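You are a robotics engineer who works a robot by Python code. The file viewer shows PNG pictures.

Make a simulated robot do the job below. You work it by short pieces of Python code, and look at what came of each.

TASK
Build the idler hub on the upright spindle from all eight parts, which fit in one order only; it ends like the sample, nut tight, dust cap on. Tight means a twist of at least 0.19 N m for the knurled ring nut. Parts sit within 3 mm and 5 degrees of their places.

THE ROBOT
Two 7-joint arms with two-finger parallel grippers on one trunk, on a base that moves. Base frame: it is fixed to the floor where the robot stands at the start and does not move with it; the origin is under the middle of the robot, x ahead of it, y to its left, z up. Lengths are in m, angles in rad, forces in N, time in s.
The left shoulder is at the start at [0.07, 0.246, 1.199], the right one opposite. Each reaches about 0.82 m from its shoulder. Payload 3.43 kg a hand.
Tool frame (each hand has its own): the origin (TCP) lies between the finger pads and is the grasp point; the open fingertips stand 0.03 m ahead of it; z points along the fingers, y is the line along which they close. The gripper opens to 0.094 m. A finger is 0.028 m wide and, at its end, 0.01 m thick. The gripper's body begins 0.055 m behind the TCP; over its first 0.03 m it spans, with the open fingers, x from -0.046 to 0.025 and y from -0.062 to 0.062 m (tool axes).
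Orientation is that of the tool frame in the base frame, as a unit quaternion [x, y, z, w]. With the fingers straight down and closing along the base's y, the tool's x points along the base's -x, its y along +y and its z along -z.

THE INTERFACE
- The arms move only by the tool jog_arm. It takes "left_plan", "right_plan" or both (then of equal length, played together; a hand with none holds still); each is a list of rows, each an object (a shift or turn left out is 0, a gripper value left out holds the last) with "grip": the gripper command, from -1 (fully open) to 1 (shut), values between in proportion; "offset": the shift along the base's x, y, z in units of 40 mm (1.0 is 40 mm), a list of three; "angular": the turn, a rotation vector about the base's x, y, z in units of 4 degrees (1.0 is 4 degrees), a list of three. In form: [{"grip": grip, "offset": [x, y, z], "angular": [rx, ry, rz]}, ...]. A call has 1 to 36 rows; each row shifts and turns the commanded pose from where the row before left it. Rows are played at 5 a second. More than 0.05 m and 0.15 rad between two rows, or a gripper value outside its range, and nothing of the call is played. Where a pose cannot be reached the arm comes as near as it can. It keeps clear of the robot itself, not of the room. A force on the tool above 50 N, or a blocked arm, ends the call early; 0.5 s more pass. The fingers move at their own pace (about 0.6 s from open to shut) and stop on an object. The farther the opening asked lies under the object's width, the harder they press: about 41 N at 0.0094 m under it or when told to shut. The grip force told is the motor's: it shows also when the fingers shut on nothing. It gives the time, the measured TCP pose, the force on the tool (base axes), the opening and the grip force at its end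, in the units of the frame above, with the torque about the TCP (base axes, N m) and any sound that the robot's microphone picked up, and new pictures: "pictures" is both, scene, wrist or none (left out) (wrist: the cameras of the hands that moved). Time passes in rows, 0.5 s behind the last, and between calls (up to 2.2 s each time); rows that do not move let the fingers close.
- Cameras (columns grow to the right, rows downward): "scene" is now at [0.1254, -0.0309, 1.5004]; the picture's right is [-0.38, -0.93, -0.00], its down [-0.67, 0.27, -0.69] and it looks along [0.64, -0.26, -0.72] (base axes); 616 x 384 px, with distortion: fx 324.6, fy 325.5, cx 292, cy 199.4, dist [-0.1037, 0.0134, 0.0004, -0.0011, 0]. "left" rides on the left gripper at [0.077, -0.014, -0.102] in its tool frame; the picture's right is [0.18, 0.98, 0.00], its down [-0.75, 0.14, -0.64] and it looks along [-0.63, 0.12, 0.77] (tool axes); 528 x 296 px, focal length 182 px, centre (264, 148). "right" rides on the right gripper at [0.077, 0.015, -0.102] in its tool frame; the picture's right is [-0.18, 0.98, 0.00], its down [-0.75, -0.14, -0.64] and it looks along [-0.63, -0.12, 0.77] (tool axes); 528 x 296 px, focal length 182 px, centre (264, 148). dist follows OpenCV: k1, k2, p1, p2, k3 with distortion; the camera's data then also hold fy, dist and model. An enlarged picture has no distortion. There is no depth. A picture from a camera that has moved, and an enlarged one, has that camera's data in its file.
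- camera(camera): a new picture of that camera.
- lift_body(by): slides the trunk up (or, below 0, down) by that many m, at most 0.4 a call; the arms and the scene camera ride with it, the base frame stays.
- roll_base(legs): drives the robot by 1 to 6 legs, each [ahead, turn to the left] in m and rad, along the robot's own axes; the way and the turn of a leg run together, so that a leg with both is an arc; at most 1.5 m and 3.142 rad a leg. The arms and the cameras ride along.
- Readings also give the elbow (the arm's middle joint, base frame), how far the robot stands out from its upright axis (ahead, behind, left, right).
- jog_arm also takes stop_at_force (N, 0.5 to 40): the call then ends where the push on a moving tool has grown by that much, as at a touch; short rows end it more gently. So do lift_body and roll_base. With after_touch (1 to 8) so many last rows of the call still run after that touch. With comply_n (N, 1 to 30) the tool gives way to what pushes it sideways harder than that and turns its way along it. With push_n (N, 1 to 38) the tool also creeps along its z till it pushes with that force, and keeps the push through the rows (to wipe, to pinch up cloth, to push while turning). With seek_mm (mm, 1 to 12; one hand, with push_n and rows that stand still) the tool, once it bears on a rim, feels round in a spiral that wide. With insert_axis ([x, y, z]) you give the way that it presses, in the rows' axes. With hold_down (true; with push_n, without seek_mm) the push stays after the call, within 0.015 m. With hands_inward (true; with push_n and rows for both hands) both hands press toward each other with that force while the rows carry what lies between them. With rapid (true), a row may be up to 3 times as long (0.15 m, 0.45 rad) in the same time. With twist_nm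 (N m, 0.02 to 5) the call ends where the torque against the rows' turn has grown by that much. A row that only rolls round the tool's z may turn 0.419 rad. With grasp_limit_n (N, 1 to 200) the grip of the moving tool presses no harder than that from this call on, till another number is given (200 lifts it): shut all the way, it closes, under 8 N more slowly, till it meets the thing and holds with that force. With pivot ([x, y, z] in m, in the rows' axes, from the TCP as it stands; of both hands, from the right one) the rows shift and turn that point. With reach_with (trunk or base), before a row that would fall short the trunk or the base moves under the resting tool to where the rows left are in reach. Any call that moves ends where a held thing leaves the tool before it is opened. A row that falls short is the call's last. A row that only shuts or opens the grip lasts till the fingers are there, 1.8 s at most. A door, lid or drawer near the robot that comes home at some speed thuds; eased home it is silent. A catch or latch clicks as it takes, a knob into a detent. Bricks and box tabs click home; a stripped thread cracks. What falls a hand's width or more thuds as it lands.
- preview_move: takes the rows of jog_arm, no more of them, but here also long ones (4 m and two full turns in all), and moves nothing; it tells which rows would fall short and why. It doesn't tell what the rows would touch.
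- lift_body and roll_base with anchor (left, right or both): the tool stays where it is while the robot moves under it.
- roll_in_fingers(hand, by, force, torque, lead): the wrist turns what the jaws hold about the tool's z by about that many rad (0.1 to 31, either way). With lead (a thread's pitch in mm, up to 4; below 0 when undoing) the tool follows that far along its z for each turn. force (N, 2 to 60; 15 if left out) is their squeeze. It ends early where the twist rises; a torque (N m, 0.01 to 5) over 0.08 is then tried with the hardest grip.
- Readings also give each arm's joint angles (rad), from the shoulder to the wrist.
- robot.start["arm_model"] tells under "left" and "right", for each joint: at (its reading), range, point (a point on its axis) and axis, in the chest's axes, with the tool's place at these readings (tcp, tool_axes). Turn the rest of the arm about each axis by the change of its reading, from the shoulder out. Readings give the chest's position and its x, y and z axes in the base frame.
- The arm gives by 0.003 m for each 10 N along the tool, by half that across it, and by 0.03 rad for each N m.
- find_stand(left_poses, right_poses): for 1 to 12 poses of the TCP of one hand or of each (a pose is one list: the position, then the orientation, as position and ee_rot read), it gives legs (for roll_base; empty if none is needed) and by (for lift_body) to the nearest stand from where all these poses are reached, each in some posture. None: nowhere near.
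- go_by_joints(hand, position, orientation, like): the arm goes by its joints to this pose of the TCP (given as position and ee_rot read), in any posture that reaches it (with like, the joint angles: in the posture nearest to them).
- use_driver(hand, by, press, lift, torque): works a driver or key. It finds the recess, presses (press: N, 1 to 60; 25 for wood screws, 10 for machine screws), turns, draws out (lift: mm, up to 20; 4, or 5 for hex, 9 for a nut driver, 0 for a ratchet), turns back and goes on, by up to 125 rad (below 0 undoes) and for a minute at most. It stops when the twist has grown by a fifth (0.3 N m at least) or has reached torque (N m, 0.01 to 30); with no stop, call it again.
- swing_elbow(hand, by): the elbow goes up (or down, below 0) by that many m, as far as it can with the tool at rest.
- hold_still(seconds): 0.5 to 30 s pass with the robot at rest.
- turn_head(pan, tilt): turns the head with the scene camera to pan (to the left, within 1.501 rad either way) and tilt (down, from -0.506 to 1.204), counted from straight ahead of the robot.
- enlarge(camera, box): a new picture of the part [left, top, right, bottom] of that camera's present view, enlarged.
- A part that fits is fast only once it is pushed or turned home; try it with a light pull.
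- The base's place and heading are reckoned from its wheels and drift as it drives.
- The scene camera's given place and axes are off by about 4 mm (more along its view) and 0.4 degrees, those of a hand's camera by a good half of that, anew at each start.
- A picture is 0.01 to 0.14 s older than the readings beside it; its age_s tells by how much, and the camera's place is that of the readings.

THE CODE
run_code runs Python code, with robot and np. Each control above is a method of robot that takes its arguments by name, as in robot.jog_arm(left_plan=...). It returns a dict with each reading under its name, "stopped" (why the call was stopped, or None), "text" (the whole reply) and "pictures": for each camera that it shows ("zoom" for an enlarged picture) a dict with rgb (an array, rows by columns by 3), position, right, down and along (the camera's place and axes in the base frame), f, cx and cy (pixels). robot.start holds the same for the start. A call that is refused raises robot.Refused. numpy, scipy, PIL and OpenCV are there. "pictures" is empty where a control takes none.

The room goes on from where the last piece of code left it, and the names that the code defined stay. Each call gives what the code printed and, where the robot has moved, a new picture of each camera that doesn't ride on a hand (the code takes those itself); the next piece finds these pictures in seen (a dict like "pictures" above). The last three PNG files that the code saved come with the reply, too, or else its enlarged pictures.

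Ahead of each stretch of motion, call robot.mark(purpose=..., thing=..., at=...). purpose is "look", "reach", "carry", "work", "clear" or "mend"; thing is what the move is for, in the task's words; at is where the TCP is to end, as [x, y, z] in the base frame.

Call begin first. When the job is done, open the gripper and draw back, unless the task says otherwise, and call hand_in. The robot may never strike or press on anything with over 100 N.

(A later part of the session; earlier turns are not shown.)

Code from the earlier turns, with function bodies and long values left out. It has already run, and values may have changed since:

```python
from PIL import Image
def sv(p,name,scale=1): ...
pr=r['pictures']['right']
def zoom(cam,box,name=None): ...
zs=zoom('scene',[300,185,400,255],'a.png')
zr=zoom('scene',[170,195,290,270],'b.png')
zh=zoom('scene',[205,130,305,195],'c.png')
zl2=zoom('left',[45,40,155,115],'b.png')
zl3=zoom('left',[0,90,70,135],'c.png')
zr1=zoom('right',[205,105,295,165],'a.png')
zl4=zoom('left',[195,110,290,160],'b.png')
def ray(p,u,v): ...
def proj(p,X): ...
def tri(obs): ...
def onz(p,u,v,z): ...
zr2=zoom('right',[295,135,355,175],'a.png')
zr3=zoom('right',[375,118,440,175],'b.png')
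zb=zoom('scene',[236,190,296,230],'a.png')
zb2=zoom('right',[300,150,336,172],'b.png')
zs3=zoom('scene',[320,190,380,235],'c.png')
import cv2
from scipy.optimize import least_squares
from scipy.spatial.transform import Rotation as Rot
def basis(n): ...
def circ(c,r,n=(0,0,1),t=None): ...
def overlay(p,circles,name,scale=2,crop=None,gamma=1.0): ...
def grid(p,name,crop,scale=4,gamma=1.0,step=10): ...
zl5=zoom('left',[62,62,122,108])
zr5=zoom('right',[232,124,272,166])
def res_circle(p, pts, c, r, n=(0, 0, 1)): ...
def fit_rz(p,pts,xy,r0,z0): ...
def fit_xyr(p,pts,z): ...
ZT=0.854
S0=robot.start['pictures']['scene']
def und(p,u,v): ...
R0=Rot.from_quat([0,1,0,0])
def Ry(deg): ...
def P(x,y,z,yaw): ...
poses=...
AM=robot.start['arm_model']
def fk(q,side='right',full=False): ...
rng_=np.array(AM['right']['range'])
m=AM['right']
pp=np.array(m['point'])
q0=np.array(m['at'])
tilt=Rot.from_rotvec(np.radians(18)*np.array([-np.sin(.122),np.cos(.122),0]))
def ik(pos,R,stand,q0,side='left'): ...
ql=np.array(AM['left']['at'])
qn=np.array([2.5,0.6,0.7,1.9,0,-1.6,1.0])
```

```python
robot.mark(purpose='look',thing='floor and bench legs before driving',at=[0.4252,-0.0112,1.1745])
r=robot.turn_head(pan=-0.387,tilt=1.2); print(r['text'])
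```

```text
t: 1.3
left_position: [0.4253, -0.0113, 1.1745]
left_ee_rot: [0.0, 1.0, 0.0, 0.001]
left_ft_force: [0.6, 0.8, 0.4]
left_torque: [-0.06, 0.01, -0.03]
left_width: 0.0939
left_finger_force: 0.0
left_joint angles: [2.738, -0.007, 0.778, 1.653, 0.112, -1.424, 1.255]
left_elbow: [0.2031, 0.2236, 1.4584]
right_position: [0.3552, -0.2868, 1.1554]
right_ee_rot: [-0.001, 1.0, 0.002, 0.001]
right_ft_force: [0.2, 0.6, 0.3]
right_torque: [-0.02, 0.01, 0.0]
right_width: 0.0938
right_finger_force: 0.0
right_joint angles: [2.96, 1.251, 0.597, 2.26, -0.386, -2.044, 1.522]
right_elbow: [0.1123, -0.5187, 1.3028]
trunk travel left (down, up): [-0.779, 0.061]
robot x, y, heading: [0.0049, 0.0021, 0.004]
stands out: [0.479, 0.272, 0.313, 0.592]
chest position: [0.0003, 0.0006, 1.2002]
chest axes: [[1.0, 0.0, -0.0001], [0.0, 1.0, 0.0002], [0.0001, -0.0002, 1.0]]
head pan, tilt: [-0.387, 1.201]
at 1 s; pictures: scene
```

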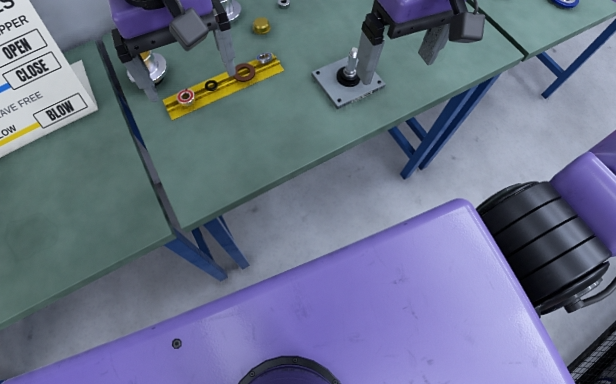

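```python
S1=seen['scene']; print({k:v for k,v in S1.items() if k!='rgb'})
for n,(u,v) in dict(leg1=(246,267),leg2=(225,280),legR=(404,178),mesh1=(568,380),mesh2=(614,325)).items(): print(n,onz(S1,*und(S1,u,v),0),onz(S1,*und(S1,u,v),0.3))
print('chest corner',onz(S1,*und(S1,465,199),1.27), onz(S1,*und(S1,0,382),1.27))
zoom('scene',[500,290,616,384],'a.png');zsam=zoom('scene',[115,35,195,100],'b.png')
sv(pr,'c.png',2)
```

```text
{'position': array([ 0.1024, -0.0216,  1.4729]), 'right': array([-0.3771, -0.9262, -0.0001]), 'down': array([-0.8633,  0.3516, -0.3622]), 'along': array([ 0.3355, -0.1365, -0.9321]), 'f': 324.6, 'cx': 292.0, 'cy': 199.4, 'fy': 325.5, 'dist': array([-0.1037,  0.0134,  0.0004, -0.0011,  0.    ]), 'model': 'radial', 'age_s': 0.041}
leg1 [0.4077 0.0792 0.    ] [0.3455 0.0587 0.3   ]
leg2 [0.3878 0.1865 0.    ] [0.3297 0.1441 0.3   ]
legR [ 0.526  -0.8069 -0.    ] [ 0.4397 -0.647   0.3   ]
mesh1 [-0.6196 -1.048   0.    ] [-0.4726 -0.8389  0.3   ]
mesh2 [-0.5377 -1.4181  0.    ] [-0.4073 -1.1336  0.3   ]
chest corner [ 0.1305 -0.1625  1.27  ] [0.1322 0.1584 1.27  ]
at 1 s; pictures: a.png, b.png, c.png
```

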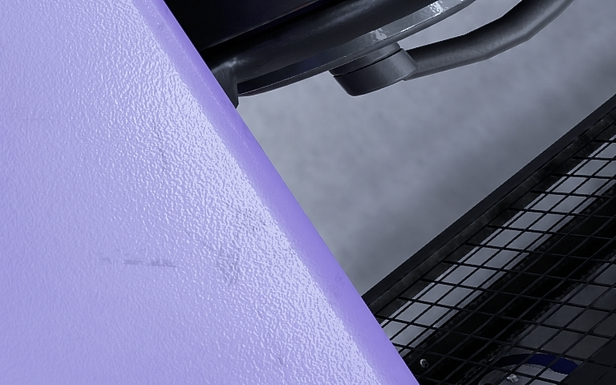

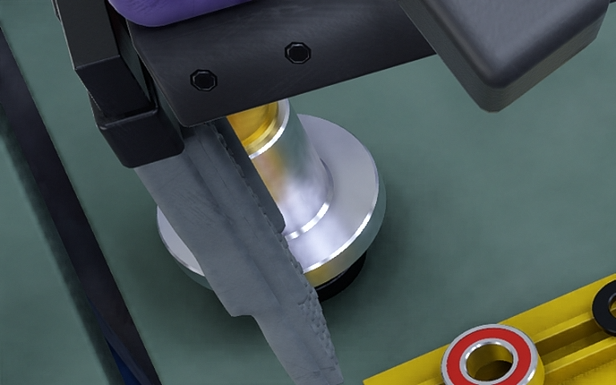

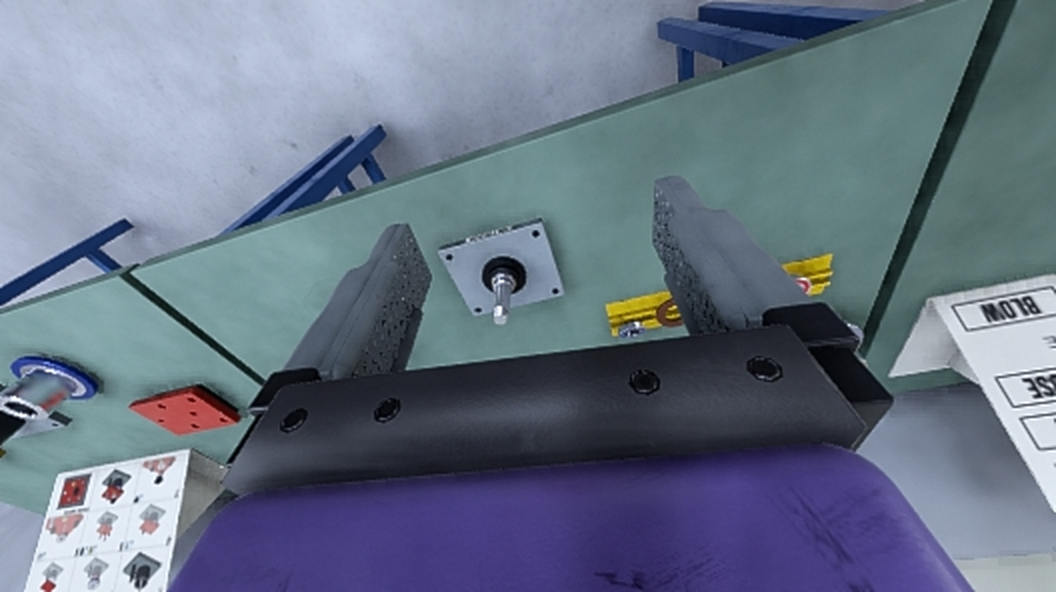

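```python
robot.mark(purpose='reach',thing='stand from where the spindle and all eight parts are in reach',at=[0.60,-0.456,1.1745])
r=robot.roll_base(legs=[[0,-1.154],[0.277,0],[0.107,0.85]]); print(r['text'])
S2=r['pictures']['scene']
```

```text
t: 8.5
left_position: [0.5865, -0.4658, 1.1732]
left_ee_rot: [0.156, 0.988, -0.001, 0.0]
left_ft_force: [0.1, 0.1, -0.2]
left_torque: [0.01, 0.0, -0.01]
left_width: 0.0939
left_finger_force: 0.0
left_joint angles: [2.738, -0.007, 0.777, 1.653, 0.112, -1.424, 1.253]
left_elbow: [0.4532, -0.1713, 1.459]
right_position: [0.4385, -0.7059, 1.1545]
right_ee_rot: [0.154, 0.988, 0.001, 0.001]
right_ft_force: [0.2, 0.3, 0.9]
right_torque: [-0.01, -0.04, 0.0]
right_width: 0.0938
right_finger_force: 0.1
right_joint angles: [2.96, 1.25, 0.595, 2.26, -0.387, -2.04, 1.52]
right_elbow: [0.138, -0.8495, 1.2982]
trunk travel left (down, up): [-0.779, 0.061]
robot x, y, heading: [0.1897, -0.3246, -0.311]
stands out: [0.478, 0.272, 0.312, 0.593]
chest position: [0.1882, -0.3248, 1.1983]
chest axes: [[0.9517, -0.3072, 0.0005], [0.3072, 0.9517, 0.0007], [-0.0007, -0.0006, 1.0]]
head pan, tilt: [-0.387, 1.201]
at 8 s; pictures: scene
```

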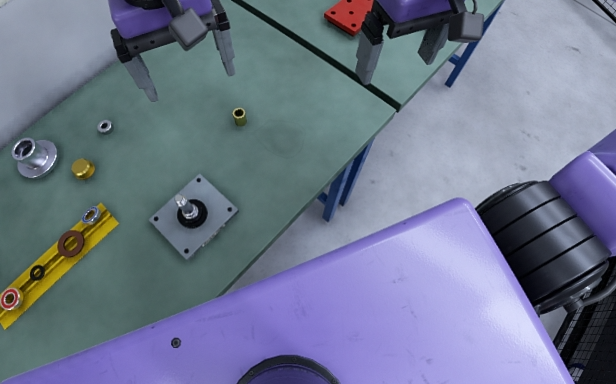

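```python
robot.mark(purpose='look',thing='spindle, parts and sample',at=[0.5865,-0.4658,1.1732])
r=robot.turn_head(pan=0.58,tilt=0.95); print(r['head pan, tilt'], r['left_position'], r['left_ee_rot']); last=r
S3=r['pictures']['scene']; print({k:v for k,v in S3.items() if k!='rgb'})
def projd(p,X):
    X=np.atleast_2d(X)-np.array(p['position']);z=X@p['along'];x=X@p['right']/z;y=X@p['down']/z
    if 'dist' in p:
        k1,k2,p1,p2,k3=p['dist'];r2=x*x+y*y;s=1+k1*r2+k2*r2*r2
        x,y=x*s+2*p1*x*y+p2*(r2+2*x*x),y*s+p1*(r2+2*y*y)+2*p2*x*y
    return np.stack([p['cx']+p['f']*x,p['cy']+p.get('fy',p['f'])*y],-1)
def zat(cam,X,half,name=None):
    p=robot.camera(camera=cam)['pictures'][cam];H,W=p['rgb'].shape[:2]
    u,v=projd(p,X)[0];hw=half;hh=half*H/W
    u=np.clip(u,hw,W-hw);v=np.clip(v,hh,H-hh)
    return zoom(cam,[int(round(u-hw)),int(round(v-hh)),int(round(u+hw)),int(round(v+hh))],name)
zsam=zat('scene',[.77,.09,.91],50,'a.png')
L1=robot.camera(camera='left')['pictures']['left'];sv(L1,'b.png',2)
R1=robot.camera(camera='right')['pictures']['right'];sv(R1,'c.png',2)
```

```text
[0.578, 0.949] [0.5876, -0.4652, 1.1732] [0.156, 0.988, -0.001, 0.0]
{'position': array([ 0.3075, -0.3202,  1.4893]), 'right': array([ 0.2624, -0.9649, -0.0002]), 'down': array([-0.7848, -0.2133, -0.5819]), 'along': array([ 0.5614,  0.1529, -0.8133]), 'f': 324.6, 'cx': 292.0, 'cy': 199.4, 'fy': 325.5, 'dist': array([-0.1037,  0.0134,  0.0004, -0.0011,  0.    ]), 'model': 'radial', 'age_s': 0.032}
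at 10 s; pictures: scene, a.png, b.png, c.png
```

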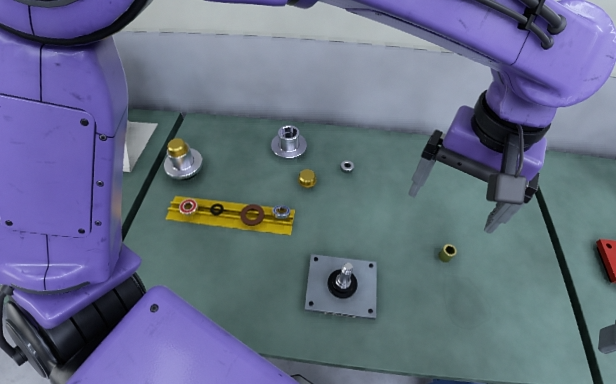

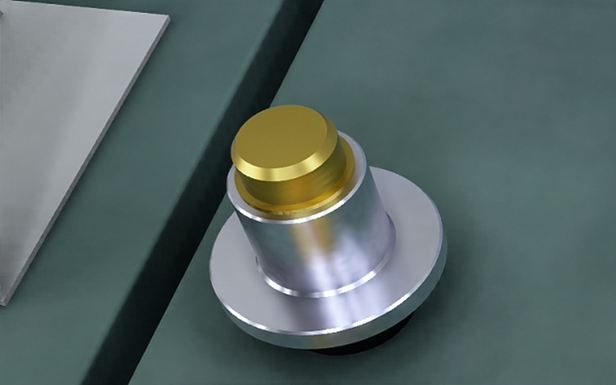

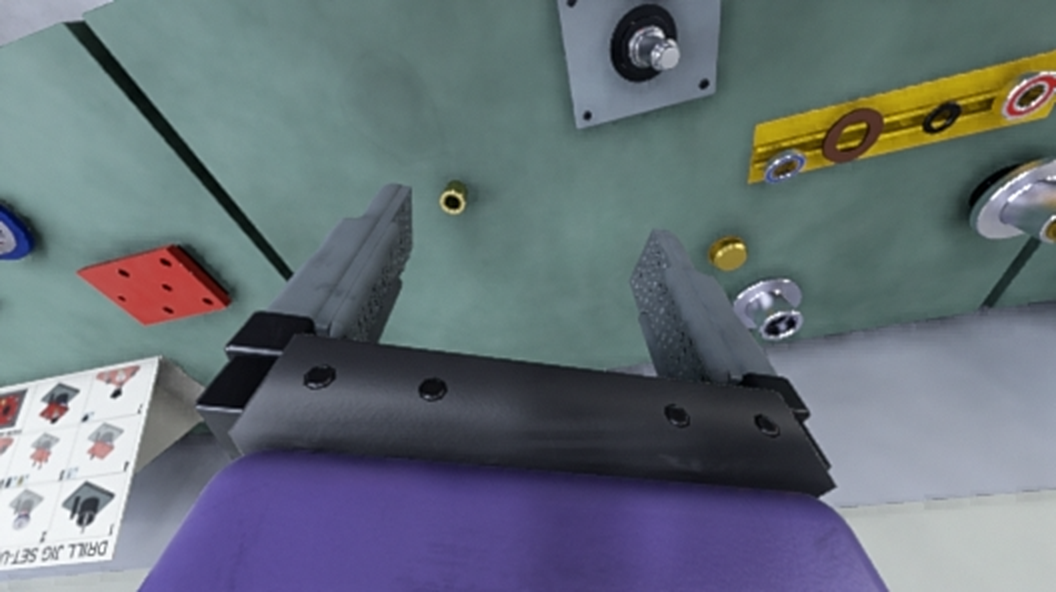

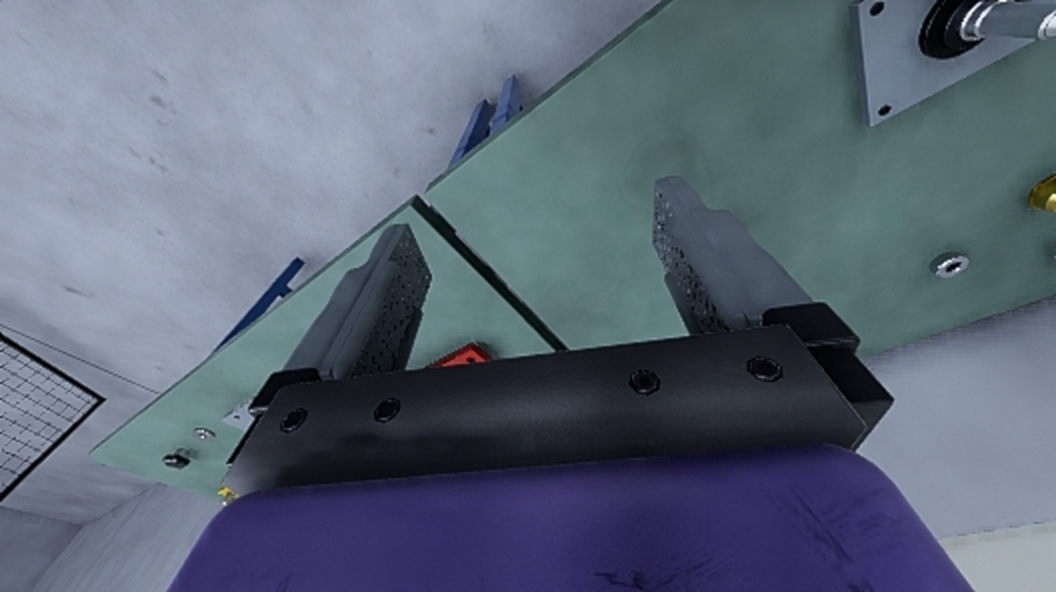

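```python
approx=dict(sp=[.56,-.358,.90],seal=[.669,-.129,.87],blue=[.697,-.191,.87],washer=[.662,-.044,.87],red=[.647,.02,.875],hub=[.905,-.15,.885],cap=[.807,-.224,.865],nut=[.875,-.314,.86],sleeve=[.685,-.57,.87])
A={k:zat('scene',v,56 if k=='sp' else 40) for k,v in approx.items()}
B={k:zat('left',v,60 if k=='sp' else 40) for k,v in approx.items()}
C={k:zat('right',approx[k],60 if k=='sp' else 40) for k in ('sp','nut')}
def sheet(ims,name,cols=3):
    h=max(i.shape[0] for i in ims);w=max(i.shape[1] for i in ims);rows=-(-len(ims)//cols)
    o=np.zeros((rows*h,cols*w,3),np.uint8)
    for k,i in enumerate(ims): o[k//cols*h:k//cols*h+i.shape[0],k%cols*w:k%cols*w+i.shape[1]]=i
    Image.fromarray(o).save(name)
sheet([A[k]['rgb'] for k in A],'a.png');sheet([B[k]['rgb'] for k in B],'b.png');sheet([C[k]['rgb'] for k in C],'c.png',2)
```

```text
at 10 s; pictures: a.png, b.png, c.png
```

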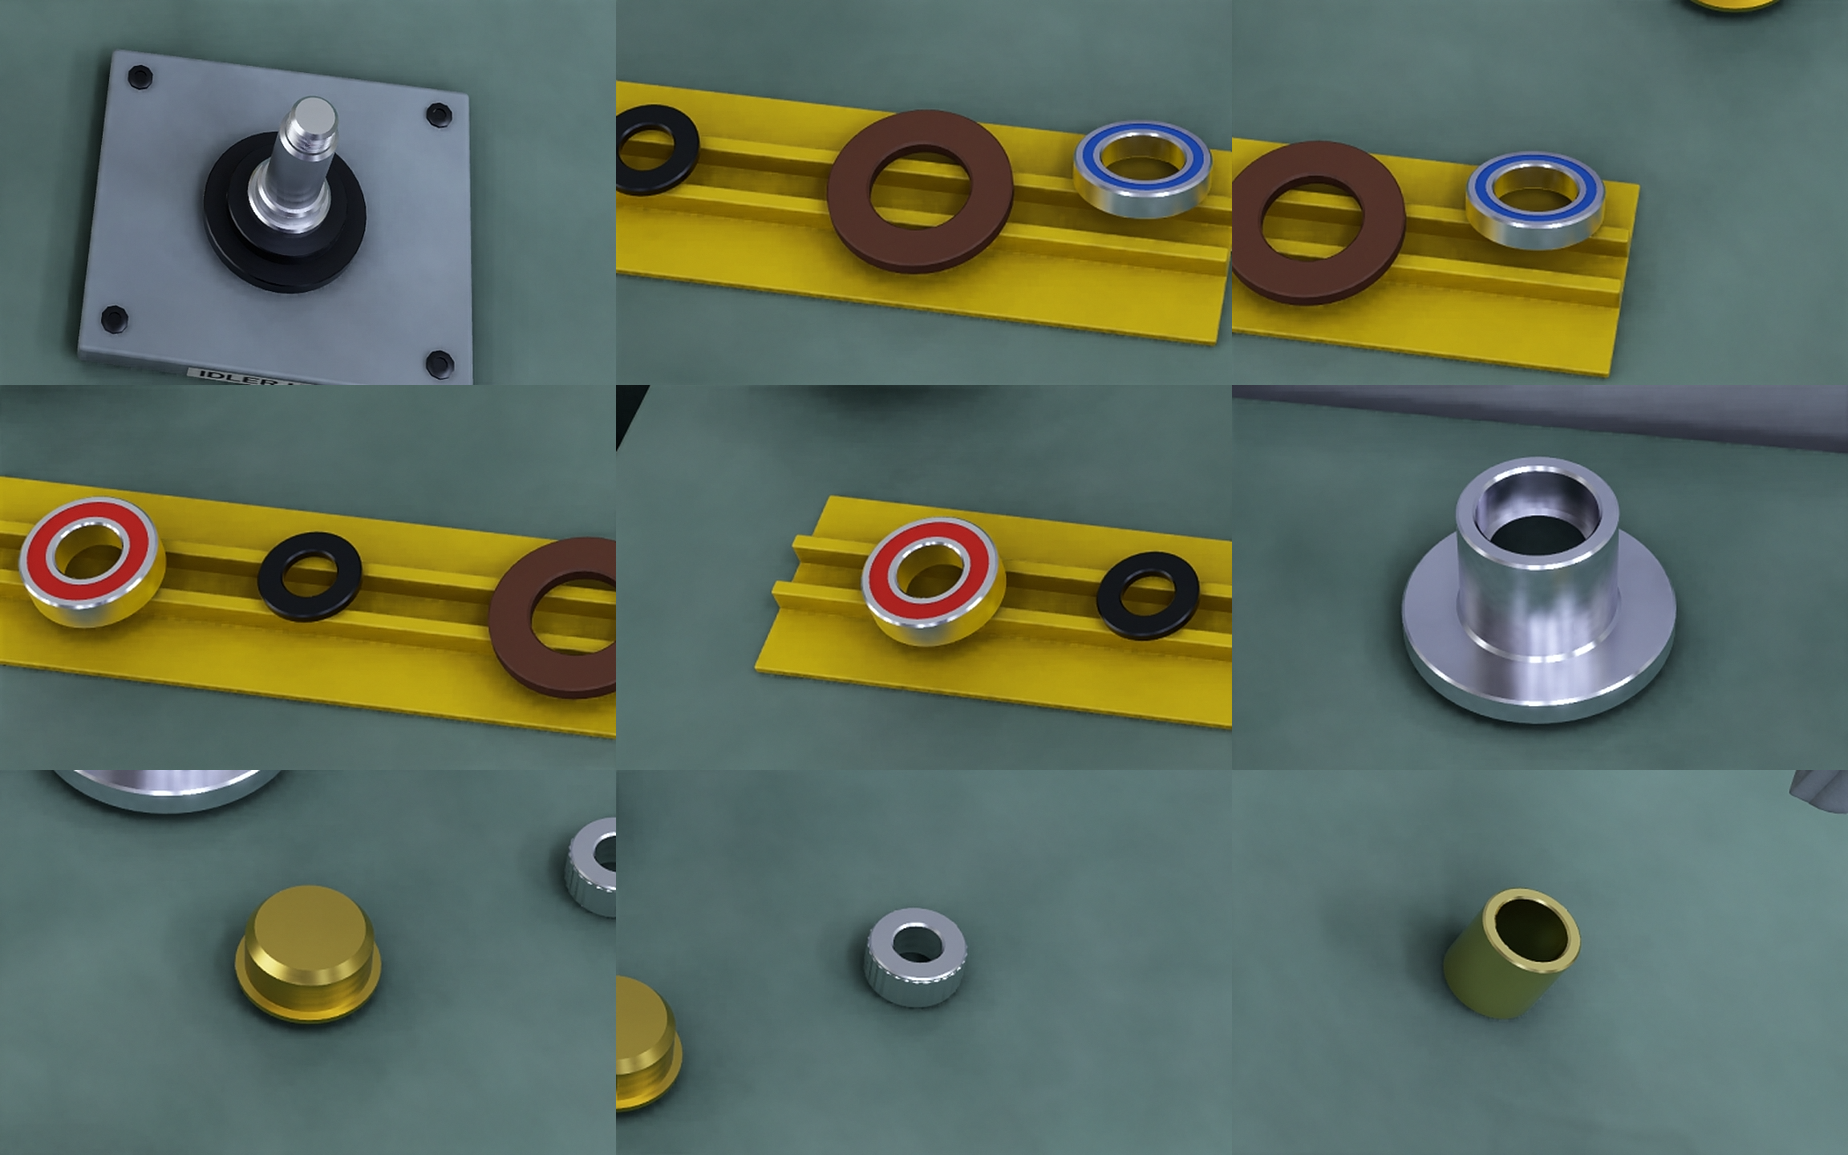

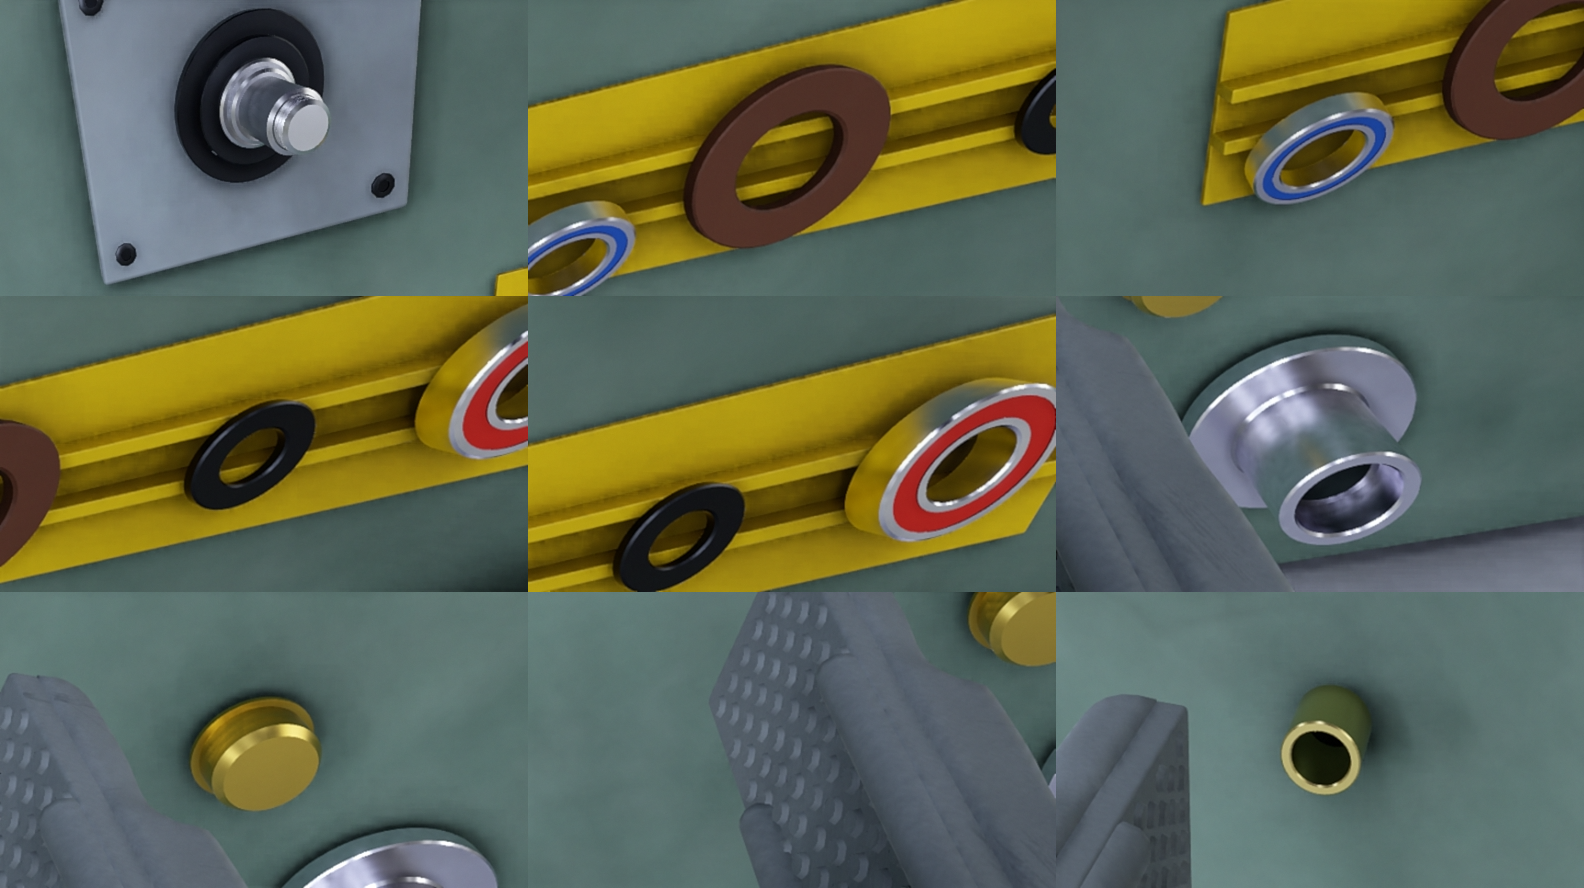

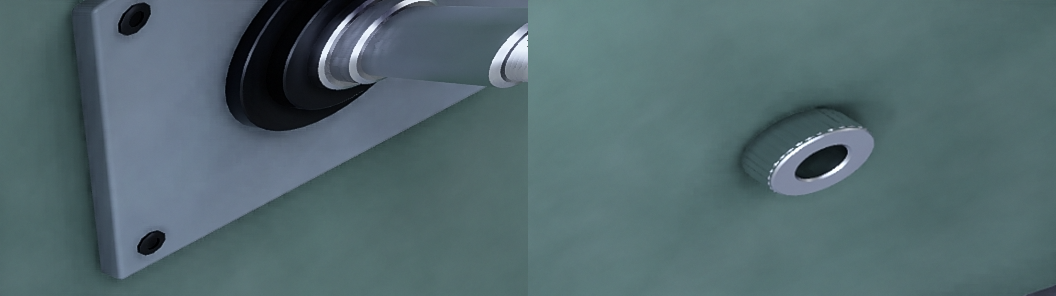

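```python
def tag(p,cam,stand): p['cam']=cam;p['stand']=stand;return p
for p in (zs,zr,zh,zb,zs3): tag(p,'scene',0)
for p in (zl2,zl3,zl4,zl5): tag(p,'left',0)
for p in (zr1,zr2,zr3,zb2,zr5): tag(p,'right',0)
for p in A.values(): tag(p,'scene',1)
for p in B.values(): tag(p,'left',1)
for p in C.values(): tag(p,'right',1)
tag(zsam,'scene',1)
def blob(p,u,v,rad=22):
    g=np.asarray(p['rgb']).astype(float).mean(-1);H,W=g.shape
    u0,u1,v0,v1=max(0,int(u-rad)),min(W,int(u+rad)),max(0,int(v-rad)),min(H,int(v+rad))
    s=g[v0:v1,u0:u1];bg=np.percentile(s,80);m=(s<0.58*bg).astype(np.uint8)
    cs,_=cv2.findContours(m,cv2.RETR_EXTERNAL,cv2.CHAIN_APPROX_NONE);c=cv2.convexHull(max(cs,key=cv2.contourArea));M=cv2.moments(c)
    return M['m10']/M['m00']+u0,M['m01']/M['m00']+v0
def colring(p,col,near=None):
    im=np.asarray(p['rgb']).astype(float);im=cv2.resize(im,None,fx=3,fy=3,interpolation=cv2.INTER_LINEAR)
    s=(im[...,0]-np.maximum(im[...,1],im[...,2])) if col=='red' else (im[...,2]-im[...,0])
    m=(s>(72 if col=='red' else 70)).astype(np.uint8)
    cs,_=cv2.findContours(m,cv2.RETR_EXTERNAL,cv2.CHAIN_APPROX_NONE);c=max(cs,key=cv2.contourArea)[:,0].astype(np.float32)
    c=(c+.5)/3-.5
    return c,cv2.fitEllipse(c)[0]
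OBS=[]
def ob(n,p,u,v,w=1): OBS.append((n,p,u,v,w))
for n,l in dict(NL=[(zs,241,324),(zl2,337,81),(zr1,351,58),(A['sp'],114,319)],NR=[(zs,448,224),(zl2,108,66),(zr1,138,117),(A['sp'],439,364),(C['sp'],134,19)],FL=[(zs,125,181),(zl2,407,248),(zr1,401,201),(A['sp'],140,77),(B['sp'],383,185)],FR=[(zl2,211,237),(zr1,210,247),(A['sp'],438,115),(B['sp'],126,254),(C['sp'],151,242)]).items():
    for p,u,v in l: ob(n,p,*blob(p,u,v,18))
for p,u,v in [(zs3,311.3,71.7),(zl5,120.5,235.5),(zr5,251.5,255.3),(A['sp'],315.5,115.5),(B['sp'],305,127)]: ob('top',p,u,v)
for p in (zr,zl4,A['red']): ob('red',p,*colring(p,'red')[1])
for p in (zb,zb2,A['blue'],B['blue']): ob('blue',p,*colring(p,'blue')[1])
for n,l in dict(red=[(B['red'],445,166)],seal=[(zb,129.5,261),(A['seal'],304.5,188),(B['seal'],262.5,160)],washer=[(zr,239,174.3),(A['washer'],310,189),(B['washer'],253,160),(zl4,235.5,170)],hub=[(zh,158.5,118.3),(A['hub'],306,125),(B['hub'],294,202)],cap=[(zh,367,250),(A['cap'],310,158),(B['cap'],265,181)],nut=[(zh,489,145),(A['nut'],301.5,172),(C['nut'],294,162)],sleeve=[(zl3,150,181.5),(A['sleeve'],300,160),(B['sleeve'],265.5,166)],rkNR=[(zb,495,246),(A['blue'],377,373),(B['blue'],173,13),(zb2,61,37)],rkNL=[(zr,28,343),(A['red'],139,283),(zl4,475,108),(zr3,309,48)]).items():
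    for p,u,v in l: ob(n,p,u,v,0.6)
CAL={c:np.zeros(6) for c in ('scene','left','right')};DRIFT=np.zeros(3)
def corr(p,cal=None,drift=None):
    c=(cal or CAL)[p['cam']];d=DRIFT if drift is None else drift
    M=np.stack([p['right'],p['down'],p['along']],1);U,_,Vt=np.linalg.svd(M);M=U@Vt
    pos=np.array(p['position'])+M@c[:3];M=M@Rot.from_rotvec(c[3:]).as_matrix()
    if p['stand']==0:
        Rz=Rot.from_euler('z',d[2]).as_matrix();pos=Rz@pos+[d[0],d[1],0];M=Rz@M
    q=dict(p);q.update(position=pos,right=M[:,0],down=M[:,1],along=M[:,2]);return q
def BA():
    global DRIFT,PT
    names=sorted({o[0] for o in OBS});X0=np.array([tri([(o[1],o[2],o[3]) for o in OBS if o[0]==n])[0] for n in names])
    sig=np.r_[.003,.003,.006,[.005]*3,[.002,.002,.003],[.003]*3,[.002,.002,.003],[.003]*3,.02,.02,.03]
    def f(x):
        cal=dict(scene=x[:6],left=x[6:12],right=x[12:18]);X=x[21:].reshape(-1,3);out=[];cache={}
        for n,p,u,v,w in OBS:
            if id(p) not in cache: cache[id(p)]=corr(p,cal,x[18:21])
            q=cache[id(p)];Xi=X[names.index(n)];dep=(Xi-q['position'])@q['along']
            out.append((proj(q,Xi)[0]-[u,v])*dep/q['f']/0.0003*w)
        return np.r_[np.concatenate(out),x[:21]/sig]
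    s=least_squares(f,np.r_[np.zeros(21),X0.ravel()],x_scale=1e-3,loss='soft_l1')
    x=s.x;CAL.update(scene=x[:6],left=x[6:12],right=x[12:18]);DRIFT=x[18:21];PT=dict(zip(names,x[21:].reshape(-1,3)))
    sd=np.sqrt(np.diag(np.linalg.inv(s.jac.T@s.jac)))
    print(CAL,DRIFT);print('sd',sd[:21])
    for i,n in enumerate(names): print(n,PT[n],sd[21+3*i:24+3*i])
    e=np.linalg.norm(s.fun[:-21].reshape(-1,2),axis=1);print('res',np.round(e,1))
BA()
```

```text
{'scene': array([ 0.0026, -0.0001, -0.0043,  0.0011, -0.0021,  0.0053]), 'left': array([ 0.0007, -0.0008, -0.0012,  0.0002,  0.001 ,  0.0006]), 'right': array([ 0.001 ,  0.0009,  0.0034,  0.0026, -0.0002,  0.001 ])} [ 0.0012 -0.0002  0.0023]
sd [0.0015 0.0017 0.0018 0.0019 0.002  0.0019 0.001  0.0016 0.0025 0.002
 0.0017 0.0016 0.0016 0.0015 0.0025 0.0025 0.0022 0.0018 0.0016 0.0024
 0.0011]
FL [ 0.6013 -0.2931  0.8698] [0.0025 0.0011 0.0042]
FR [ 0.615  -0.407   0.8701] [0.0026 0.0009 0.0042]
NL [ 0.5067 -0.3046  0.8701] [0.0018 0.001  0.0042]
NR [ 0.5205 -0.4185  0.8703] [0.0019 0.0008 0.0042]
blue [ 0.6975 -0.1898  0.8743] [0.0031 0.0017 0.0042]
cap [ 0.8134 -0.2239  0.8769] [0.004  0.0018 0.0044]
hub [ 0.912  -0.1484  0.9121] [0.0046 0.0023 0.0041]
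nut [ 0.8779 -0.3141  0.8692] [0.0045 0.0015 0.0044]
red [0.6503 0.0223 0.8786] [0.0029 0.003  0.0043]
rkNL [0.6145 0.0698 0.8578] [0.0027 0.0033 0.0045]
rkNR [ 0.6513 -0.2248  0.8575] [0.0028 0.0015 0.0043]
seal [ 0.6708 -0.1283  0.8727] [0.003  0.0021 0.0043]
sleeve [ 0.6836 -0.565   0.8872] [0.0031 0.0017 0.0041]
top [ 0.5613 -0.3564  0.9564] [0.0022 0.0009 0.0037]
washer [ 0.6648 -0.0425  0.8702] [0.0029 0.0026 0.0043]
res [0.4 0.4 0.7 0.4 0.3 0.1 0.7 0.8 0.3 0.3 0.4 0.6 0.7 0.5 0.3 0.6 0.1 1.8
 1.5 0.2 0.7 1.2 1.  1.2 0.2 0.3 0.4 0.9 1.7 0.3 0.1 0.7 0.1 0.7 0.8 0.6
 0.5 0.4 0.7 0.4 1.2 0.6 1.6 1.3 0.8 0.6 0.1 0.6 0.2 0.8 0.7 0.5 0.2 0.1
 0.7 0.5 0.1 1.7 2.9]
at 10 s; pictures: none, as the robot has not moved
```

```python
from scipy.spatial.transform import Slerp
from scipy.interpolate import PchipInterpolator
def G(w): return float(np.clip(1-w/0.047,-1,1))
def rows_from(Ps,Rs,gs=None):
    rows=[]
    for i in range(1,len(Ps)):
        row={'offset':[float(x) for x in (Ps[i]-Ps[i-1])/0.04],'angular':[float(x) for x in np.degrees((Rs[i]*Rs[i-1].inv()).as_rotvec())/4]}
        if gs is not None and gs[i] is not None: row['grip']=float(gs[i])
        rows.append(row)
    return rows
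def plan(p0,R0_,way,R1=None,g=None,vmax=0.04,rot=(0,1),gspan=(0,1),rnd=0.03,nmin=3,wmax=0.13):
    W=[np.array(p0,float)]+[np.array(w,float) for w in way];pts=[W[0]]
    for i in range(1,len(W)-1):
        a,b,c=W[i-1],W[i],W[i+1];da=min(rnd,np.linalg.norm(b-a)/2);dc=min(rnd,np.linalg.norm(c-b)/2)
        s=b+(a-b)/np.linalg.norm(a-b)*da;e=b+(c-b)/np.linalg.norm(c-b)*dc
        for t in np.linspace(0,1,12): pts.append((1-t)**2*s+2*t*(1-t)*b+t*t*e)
    pts.append(W[-1]);pts=np.array(pts);L=np.r_[0,np.cumsum(np.linalg.norm(np.diff(pts,axis=0),axis=1)+1e-9)]
    R1=R0_ if R1 is None else R1;rv=(R1*R0_.inv()).as_rotvec()
    for n in range(nmin,37):
        k=np.arange(n)+.5;ramp=min(3.,n/2);v=np.minimum(1,np.minimum(k,n-k)/ramp);s=np.r_[0,np.cumsum(v)]/v.sum()
        Ps=np.stack([np.interp(s*L[-1],L,pts[:,j]) for j in range(3)],1)
        a=np.clip((s-rot[0])/(rot[1]-rot[0]),0,1)
        if np.linalg.norm(np.diff(Ps,axis=0),axis=1).max()<=vmax and np.diff(a).max()*np.linalg.norm(rv)<=wmax: break
    Rs=[Rot.from_rotvec(rv*x)*R0_ for x in a]
    gs=None
    if g is not None: gs=list(CMD['g']+(g-CMD['g'])*np.clip((s-gspan[0])/(gspan[1]-gspan[0]),0,1))
    return rows_from(Ps,Rs,gs)
CMD=dict(p=np.array(last['left_position']),R=Rot.from_quat(last['left_ee_rot']),g=-1.0)
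def show(r):
    Rm=Rot.from_quat(r['left_ee_rot'])
    print('stopped',r['stopped'],'| pos',r['left_position'],'err mm',np.round((np.array(r['left_position'])-CMD['p'])*1000,1),'rot err deg',np.round(np.degrees((Rm*CMD['R'].inv()).as_rotvec()),2),'F',r['left_ft_force'],'T',r['left_torque'],'w',r['left_width'],'gf',r['left_finger_force'],'q',r['left_joint angles'],'chest',r['chest position'])
    std=('t:','left_','right_','trunk','robot x','stands','chest','head')
    for l in r['text'].splitlines():
        if not l.startswith(std) or 'mean' in l: print('   >',l)
def jog(rows,**kw):
    global last
    r=robot.jog_arm(left_plan=rows,**kw);last=r
    for row in rows:
        CMD['p']=CMD['p']+np.array(row.get('offset',[0,0,0]))*0.04
        CMD['R']=Rot.from_rotvec(np.radians(np.array(row.get('angular',[0,0,0]))*4))*CMD['R']
        if 'grip' in row: CMD['g']=row['grip']
    show(r);return r
def go(way,R1=None,g=None,kw={},**k): return jog(plan(CMD['p'],CMD['R'],way,R1,g,**k),**kw)
def pv(way,R1=None,g=None,**k):
    rows=plan(CMD['p'],CMD['R'],way,R1,g,**k);print(len(rows),robot.preview_move(left_plan=rows)['text'])
RK=Ry(-83)
tgt=[0.672,-0.127,0.945]
pv([[0.672,-0.127,1.0],tgt],RK,G(0.074),rot=(0,.85))
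```

```text
14 every row is in reach
at 10 s; pictures: scene
```

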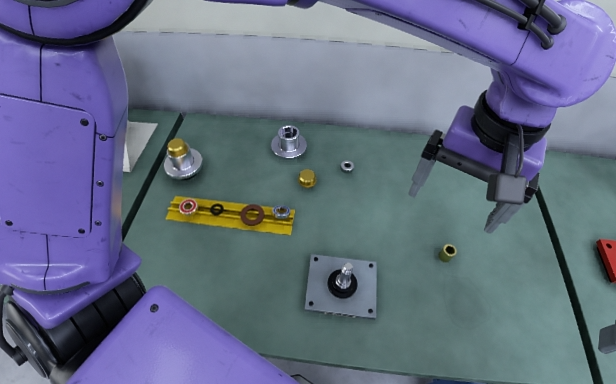

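```python
robot.mark(purpose='reach',thing='brown seal ring on the rack',at=[0.672,-0.127,0.893])
r=go([[0.672,-0.127,1.0],tgt],RK,G(0.074),rot=(0,.85))
def cam(c,name=None,scale=2):
    p=tag(robot.camera(camera=c)['pictures'][c],c,1)
    if name: sv(p,name,scale)
    return p
def Z(c,X,half,name=None): return tag(zat(c,X,half,name),c,1)
L2=cam('left','a.png');print(L2['position'])
D={k:Z('left',PT[k] if k in PT else approx[k],h) for k,h in dict(seal=66,blue=44,washer=50,red=50,sp=50,rkNR=44).items()}
sheet([D[k]['rgb'] for k in D],'b.png')
```

```text
stopped None | pos [0.6725, -0.1278, 0.9447] err mm [ 0.5 -0.8 -0.3] rot err deg [ 0.09 -0.08 -0.03] F [1.2, 0.1, 0.7] T [0.0, 0.0, -0.02] w 0.075 gf 0.1 q [2.632, 1.094, 0.161, 2.166, -1.089, -1.199, -0.093] chest [0.1891, -0.3231, 1.2001]
   > left joints allow a turn about the tool's z of: [2.967, -4.887]
[ 0.6497 -0.0542  1.0467]
at 13 s; pictures: scene, a.png, b.png
```

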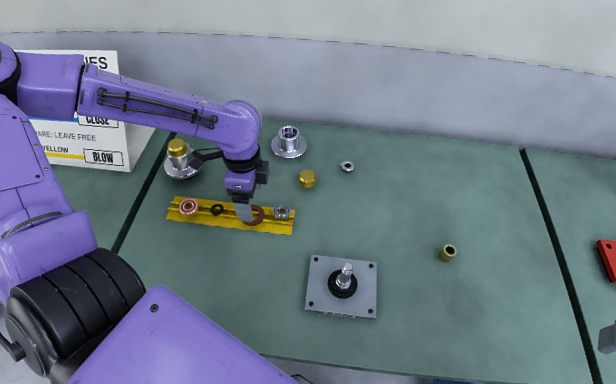

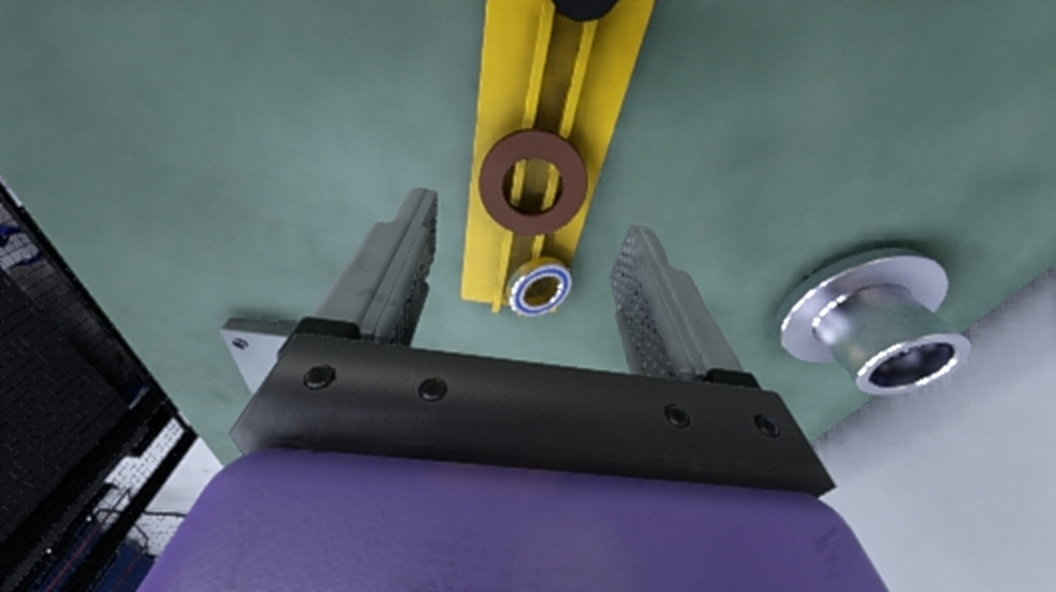

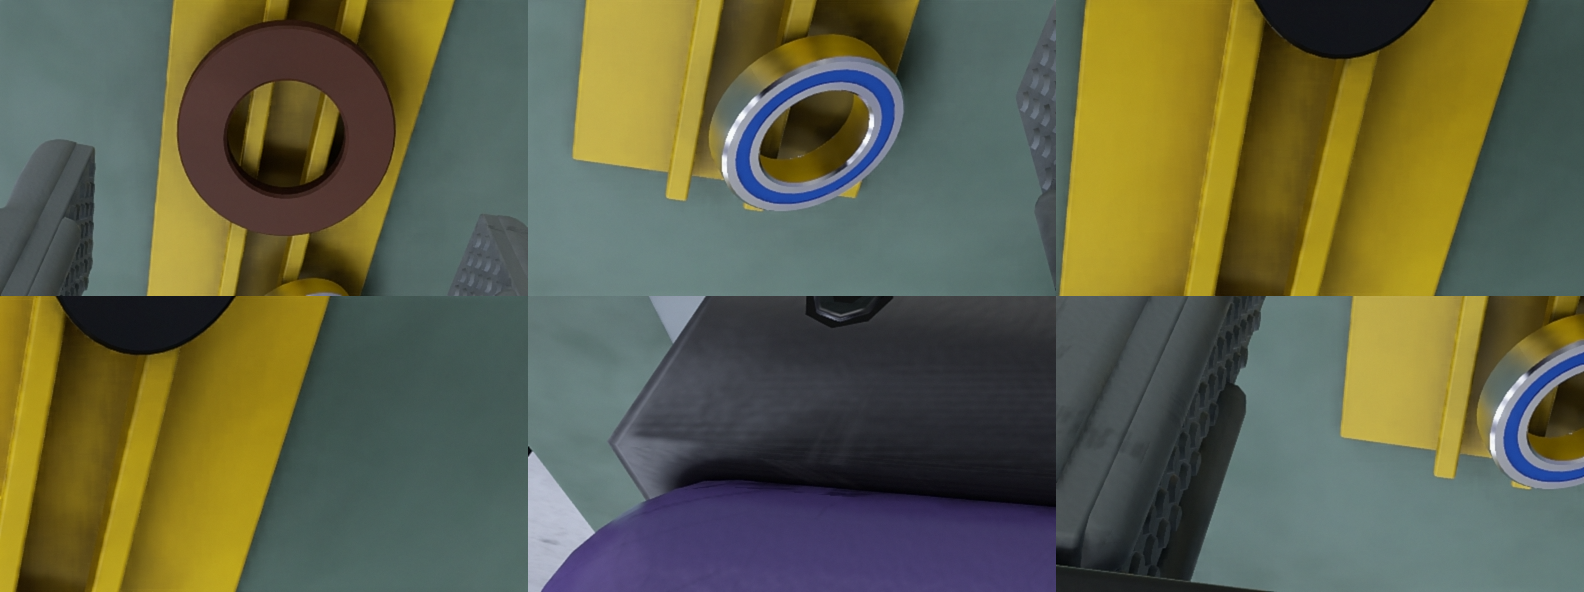

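```python
A2=Z('scene',approx['sp'],56)
print(A2['position'],A2['along'],A2['right'],A2['cx'],A2['cy'],A2['f']);print(A['sp']['position'],A['sp']['along'],A['sp']['right'],A['sp']['cx'],A['sp']['cy'],A['sp']['f'])
for n,(u,v) in dict(FL=(140,77),FR=(438,115),NL=(114,319),NR=(439,364)).items():
    b1=blob(A['sp'],u,v,18);b2=blob(A2,u,v,22);print(n,np.round(b1,1),np.round(b2,1),onz(A2,*b2,.87)-onz(A['sp'],*b1,.87))
F1=tag(zoom('left',[180,85,250,135]),'left',1);F2=tag(zoom('left',[285,105,355,155]),'left',1)
poseF=(np.array(last['left_position']),Rot.from_quat(last['left_ee_rot']),last['left_width'])
sheet([grid(F1,None,[100,0,400,296],3,0.8),grid(F2,None,[100,0,400,296],3,0.8)],'a.png',2)
SF=Z('scene',[0.672,-0.127,0.915],44,'b.png')
D['NL']=Z('left',PT['NL'],44);D['hub']=Z('left',approx['hub'],80)
sheet([D['NL']['rgb'],D['hub']['rgb']],'c.png',2)
```

```text
[ 0.3076 -0.3198  1.4899] [ 0.5614  0.1527 -0.8134] [ 0.2626 -0.9649  0.    ] 14.5 -240.9 1716.5
[ 0.3075 -0.3202  1.4893] [ 0.5614  0.1529 -0.8133] [ 0.2624 -0.9649 -0.0002] 10.7 -243.5 1738.4
FL [139.9  76.9] [142.7  76.5] [ 0.     -0.0001  0.    ]
FR [438.6 114.9] [437.4 113.9] [ 0.0001 -0.      0.    ]
NL [114.1 319.3] [117.  315.1] [0.0002 0.0001 0.    ]
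NR [439.5 364.5] [438.1 360. ] [ 0.0002  0.     -0.    ]
at 13 s; pictures: a.png, b.png, c.png
```

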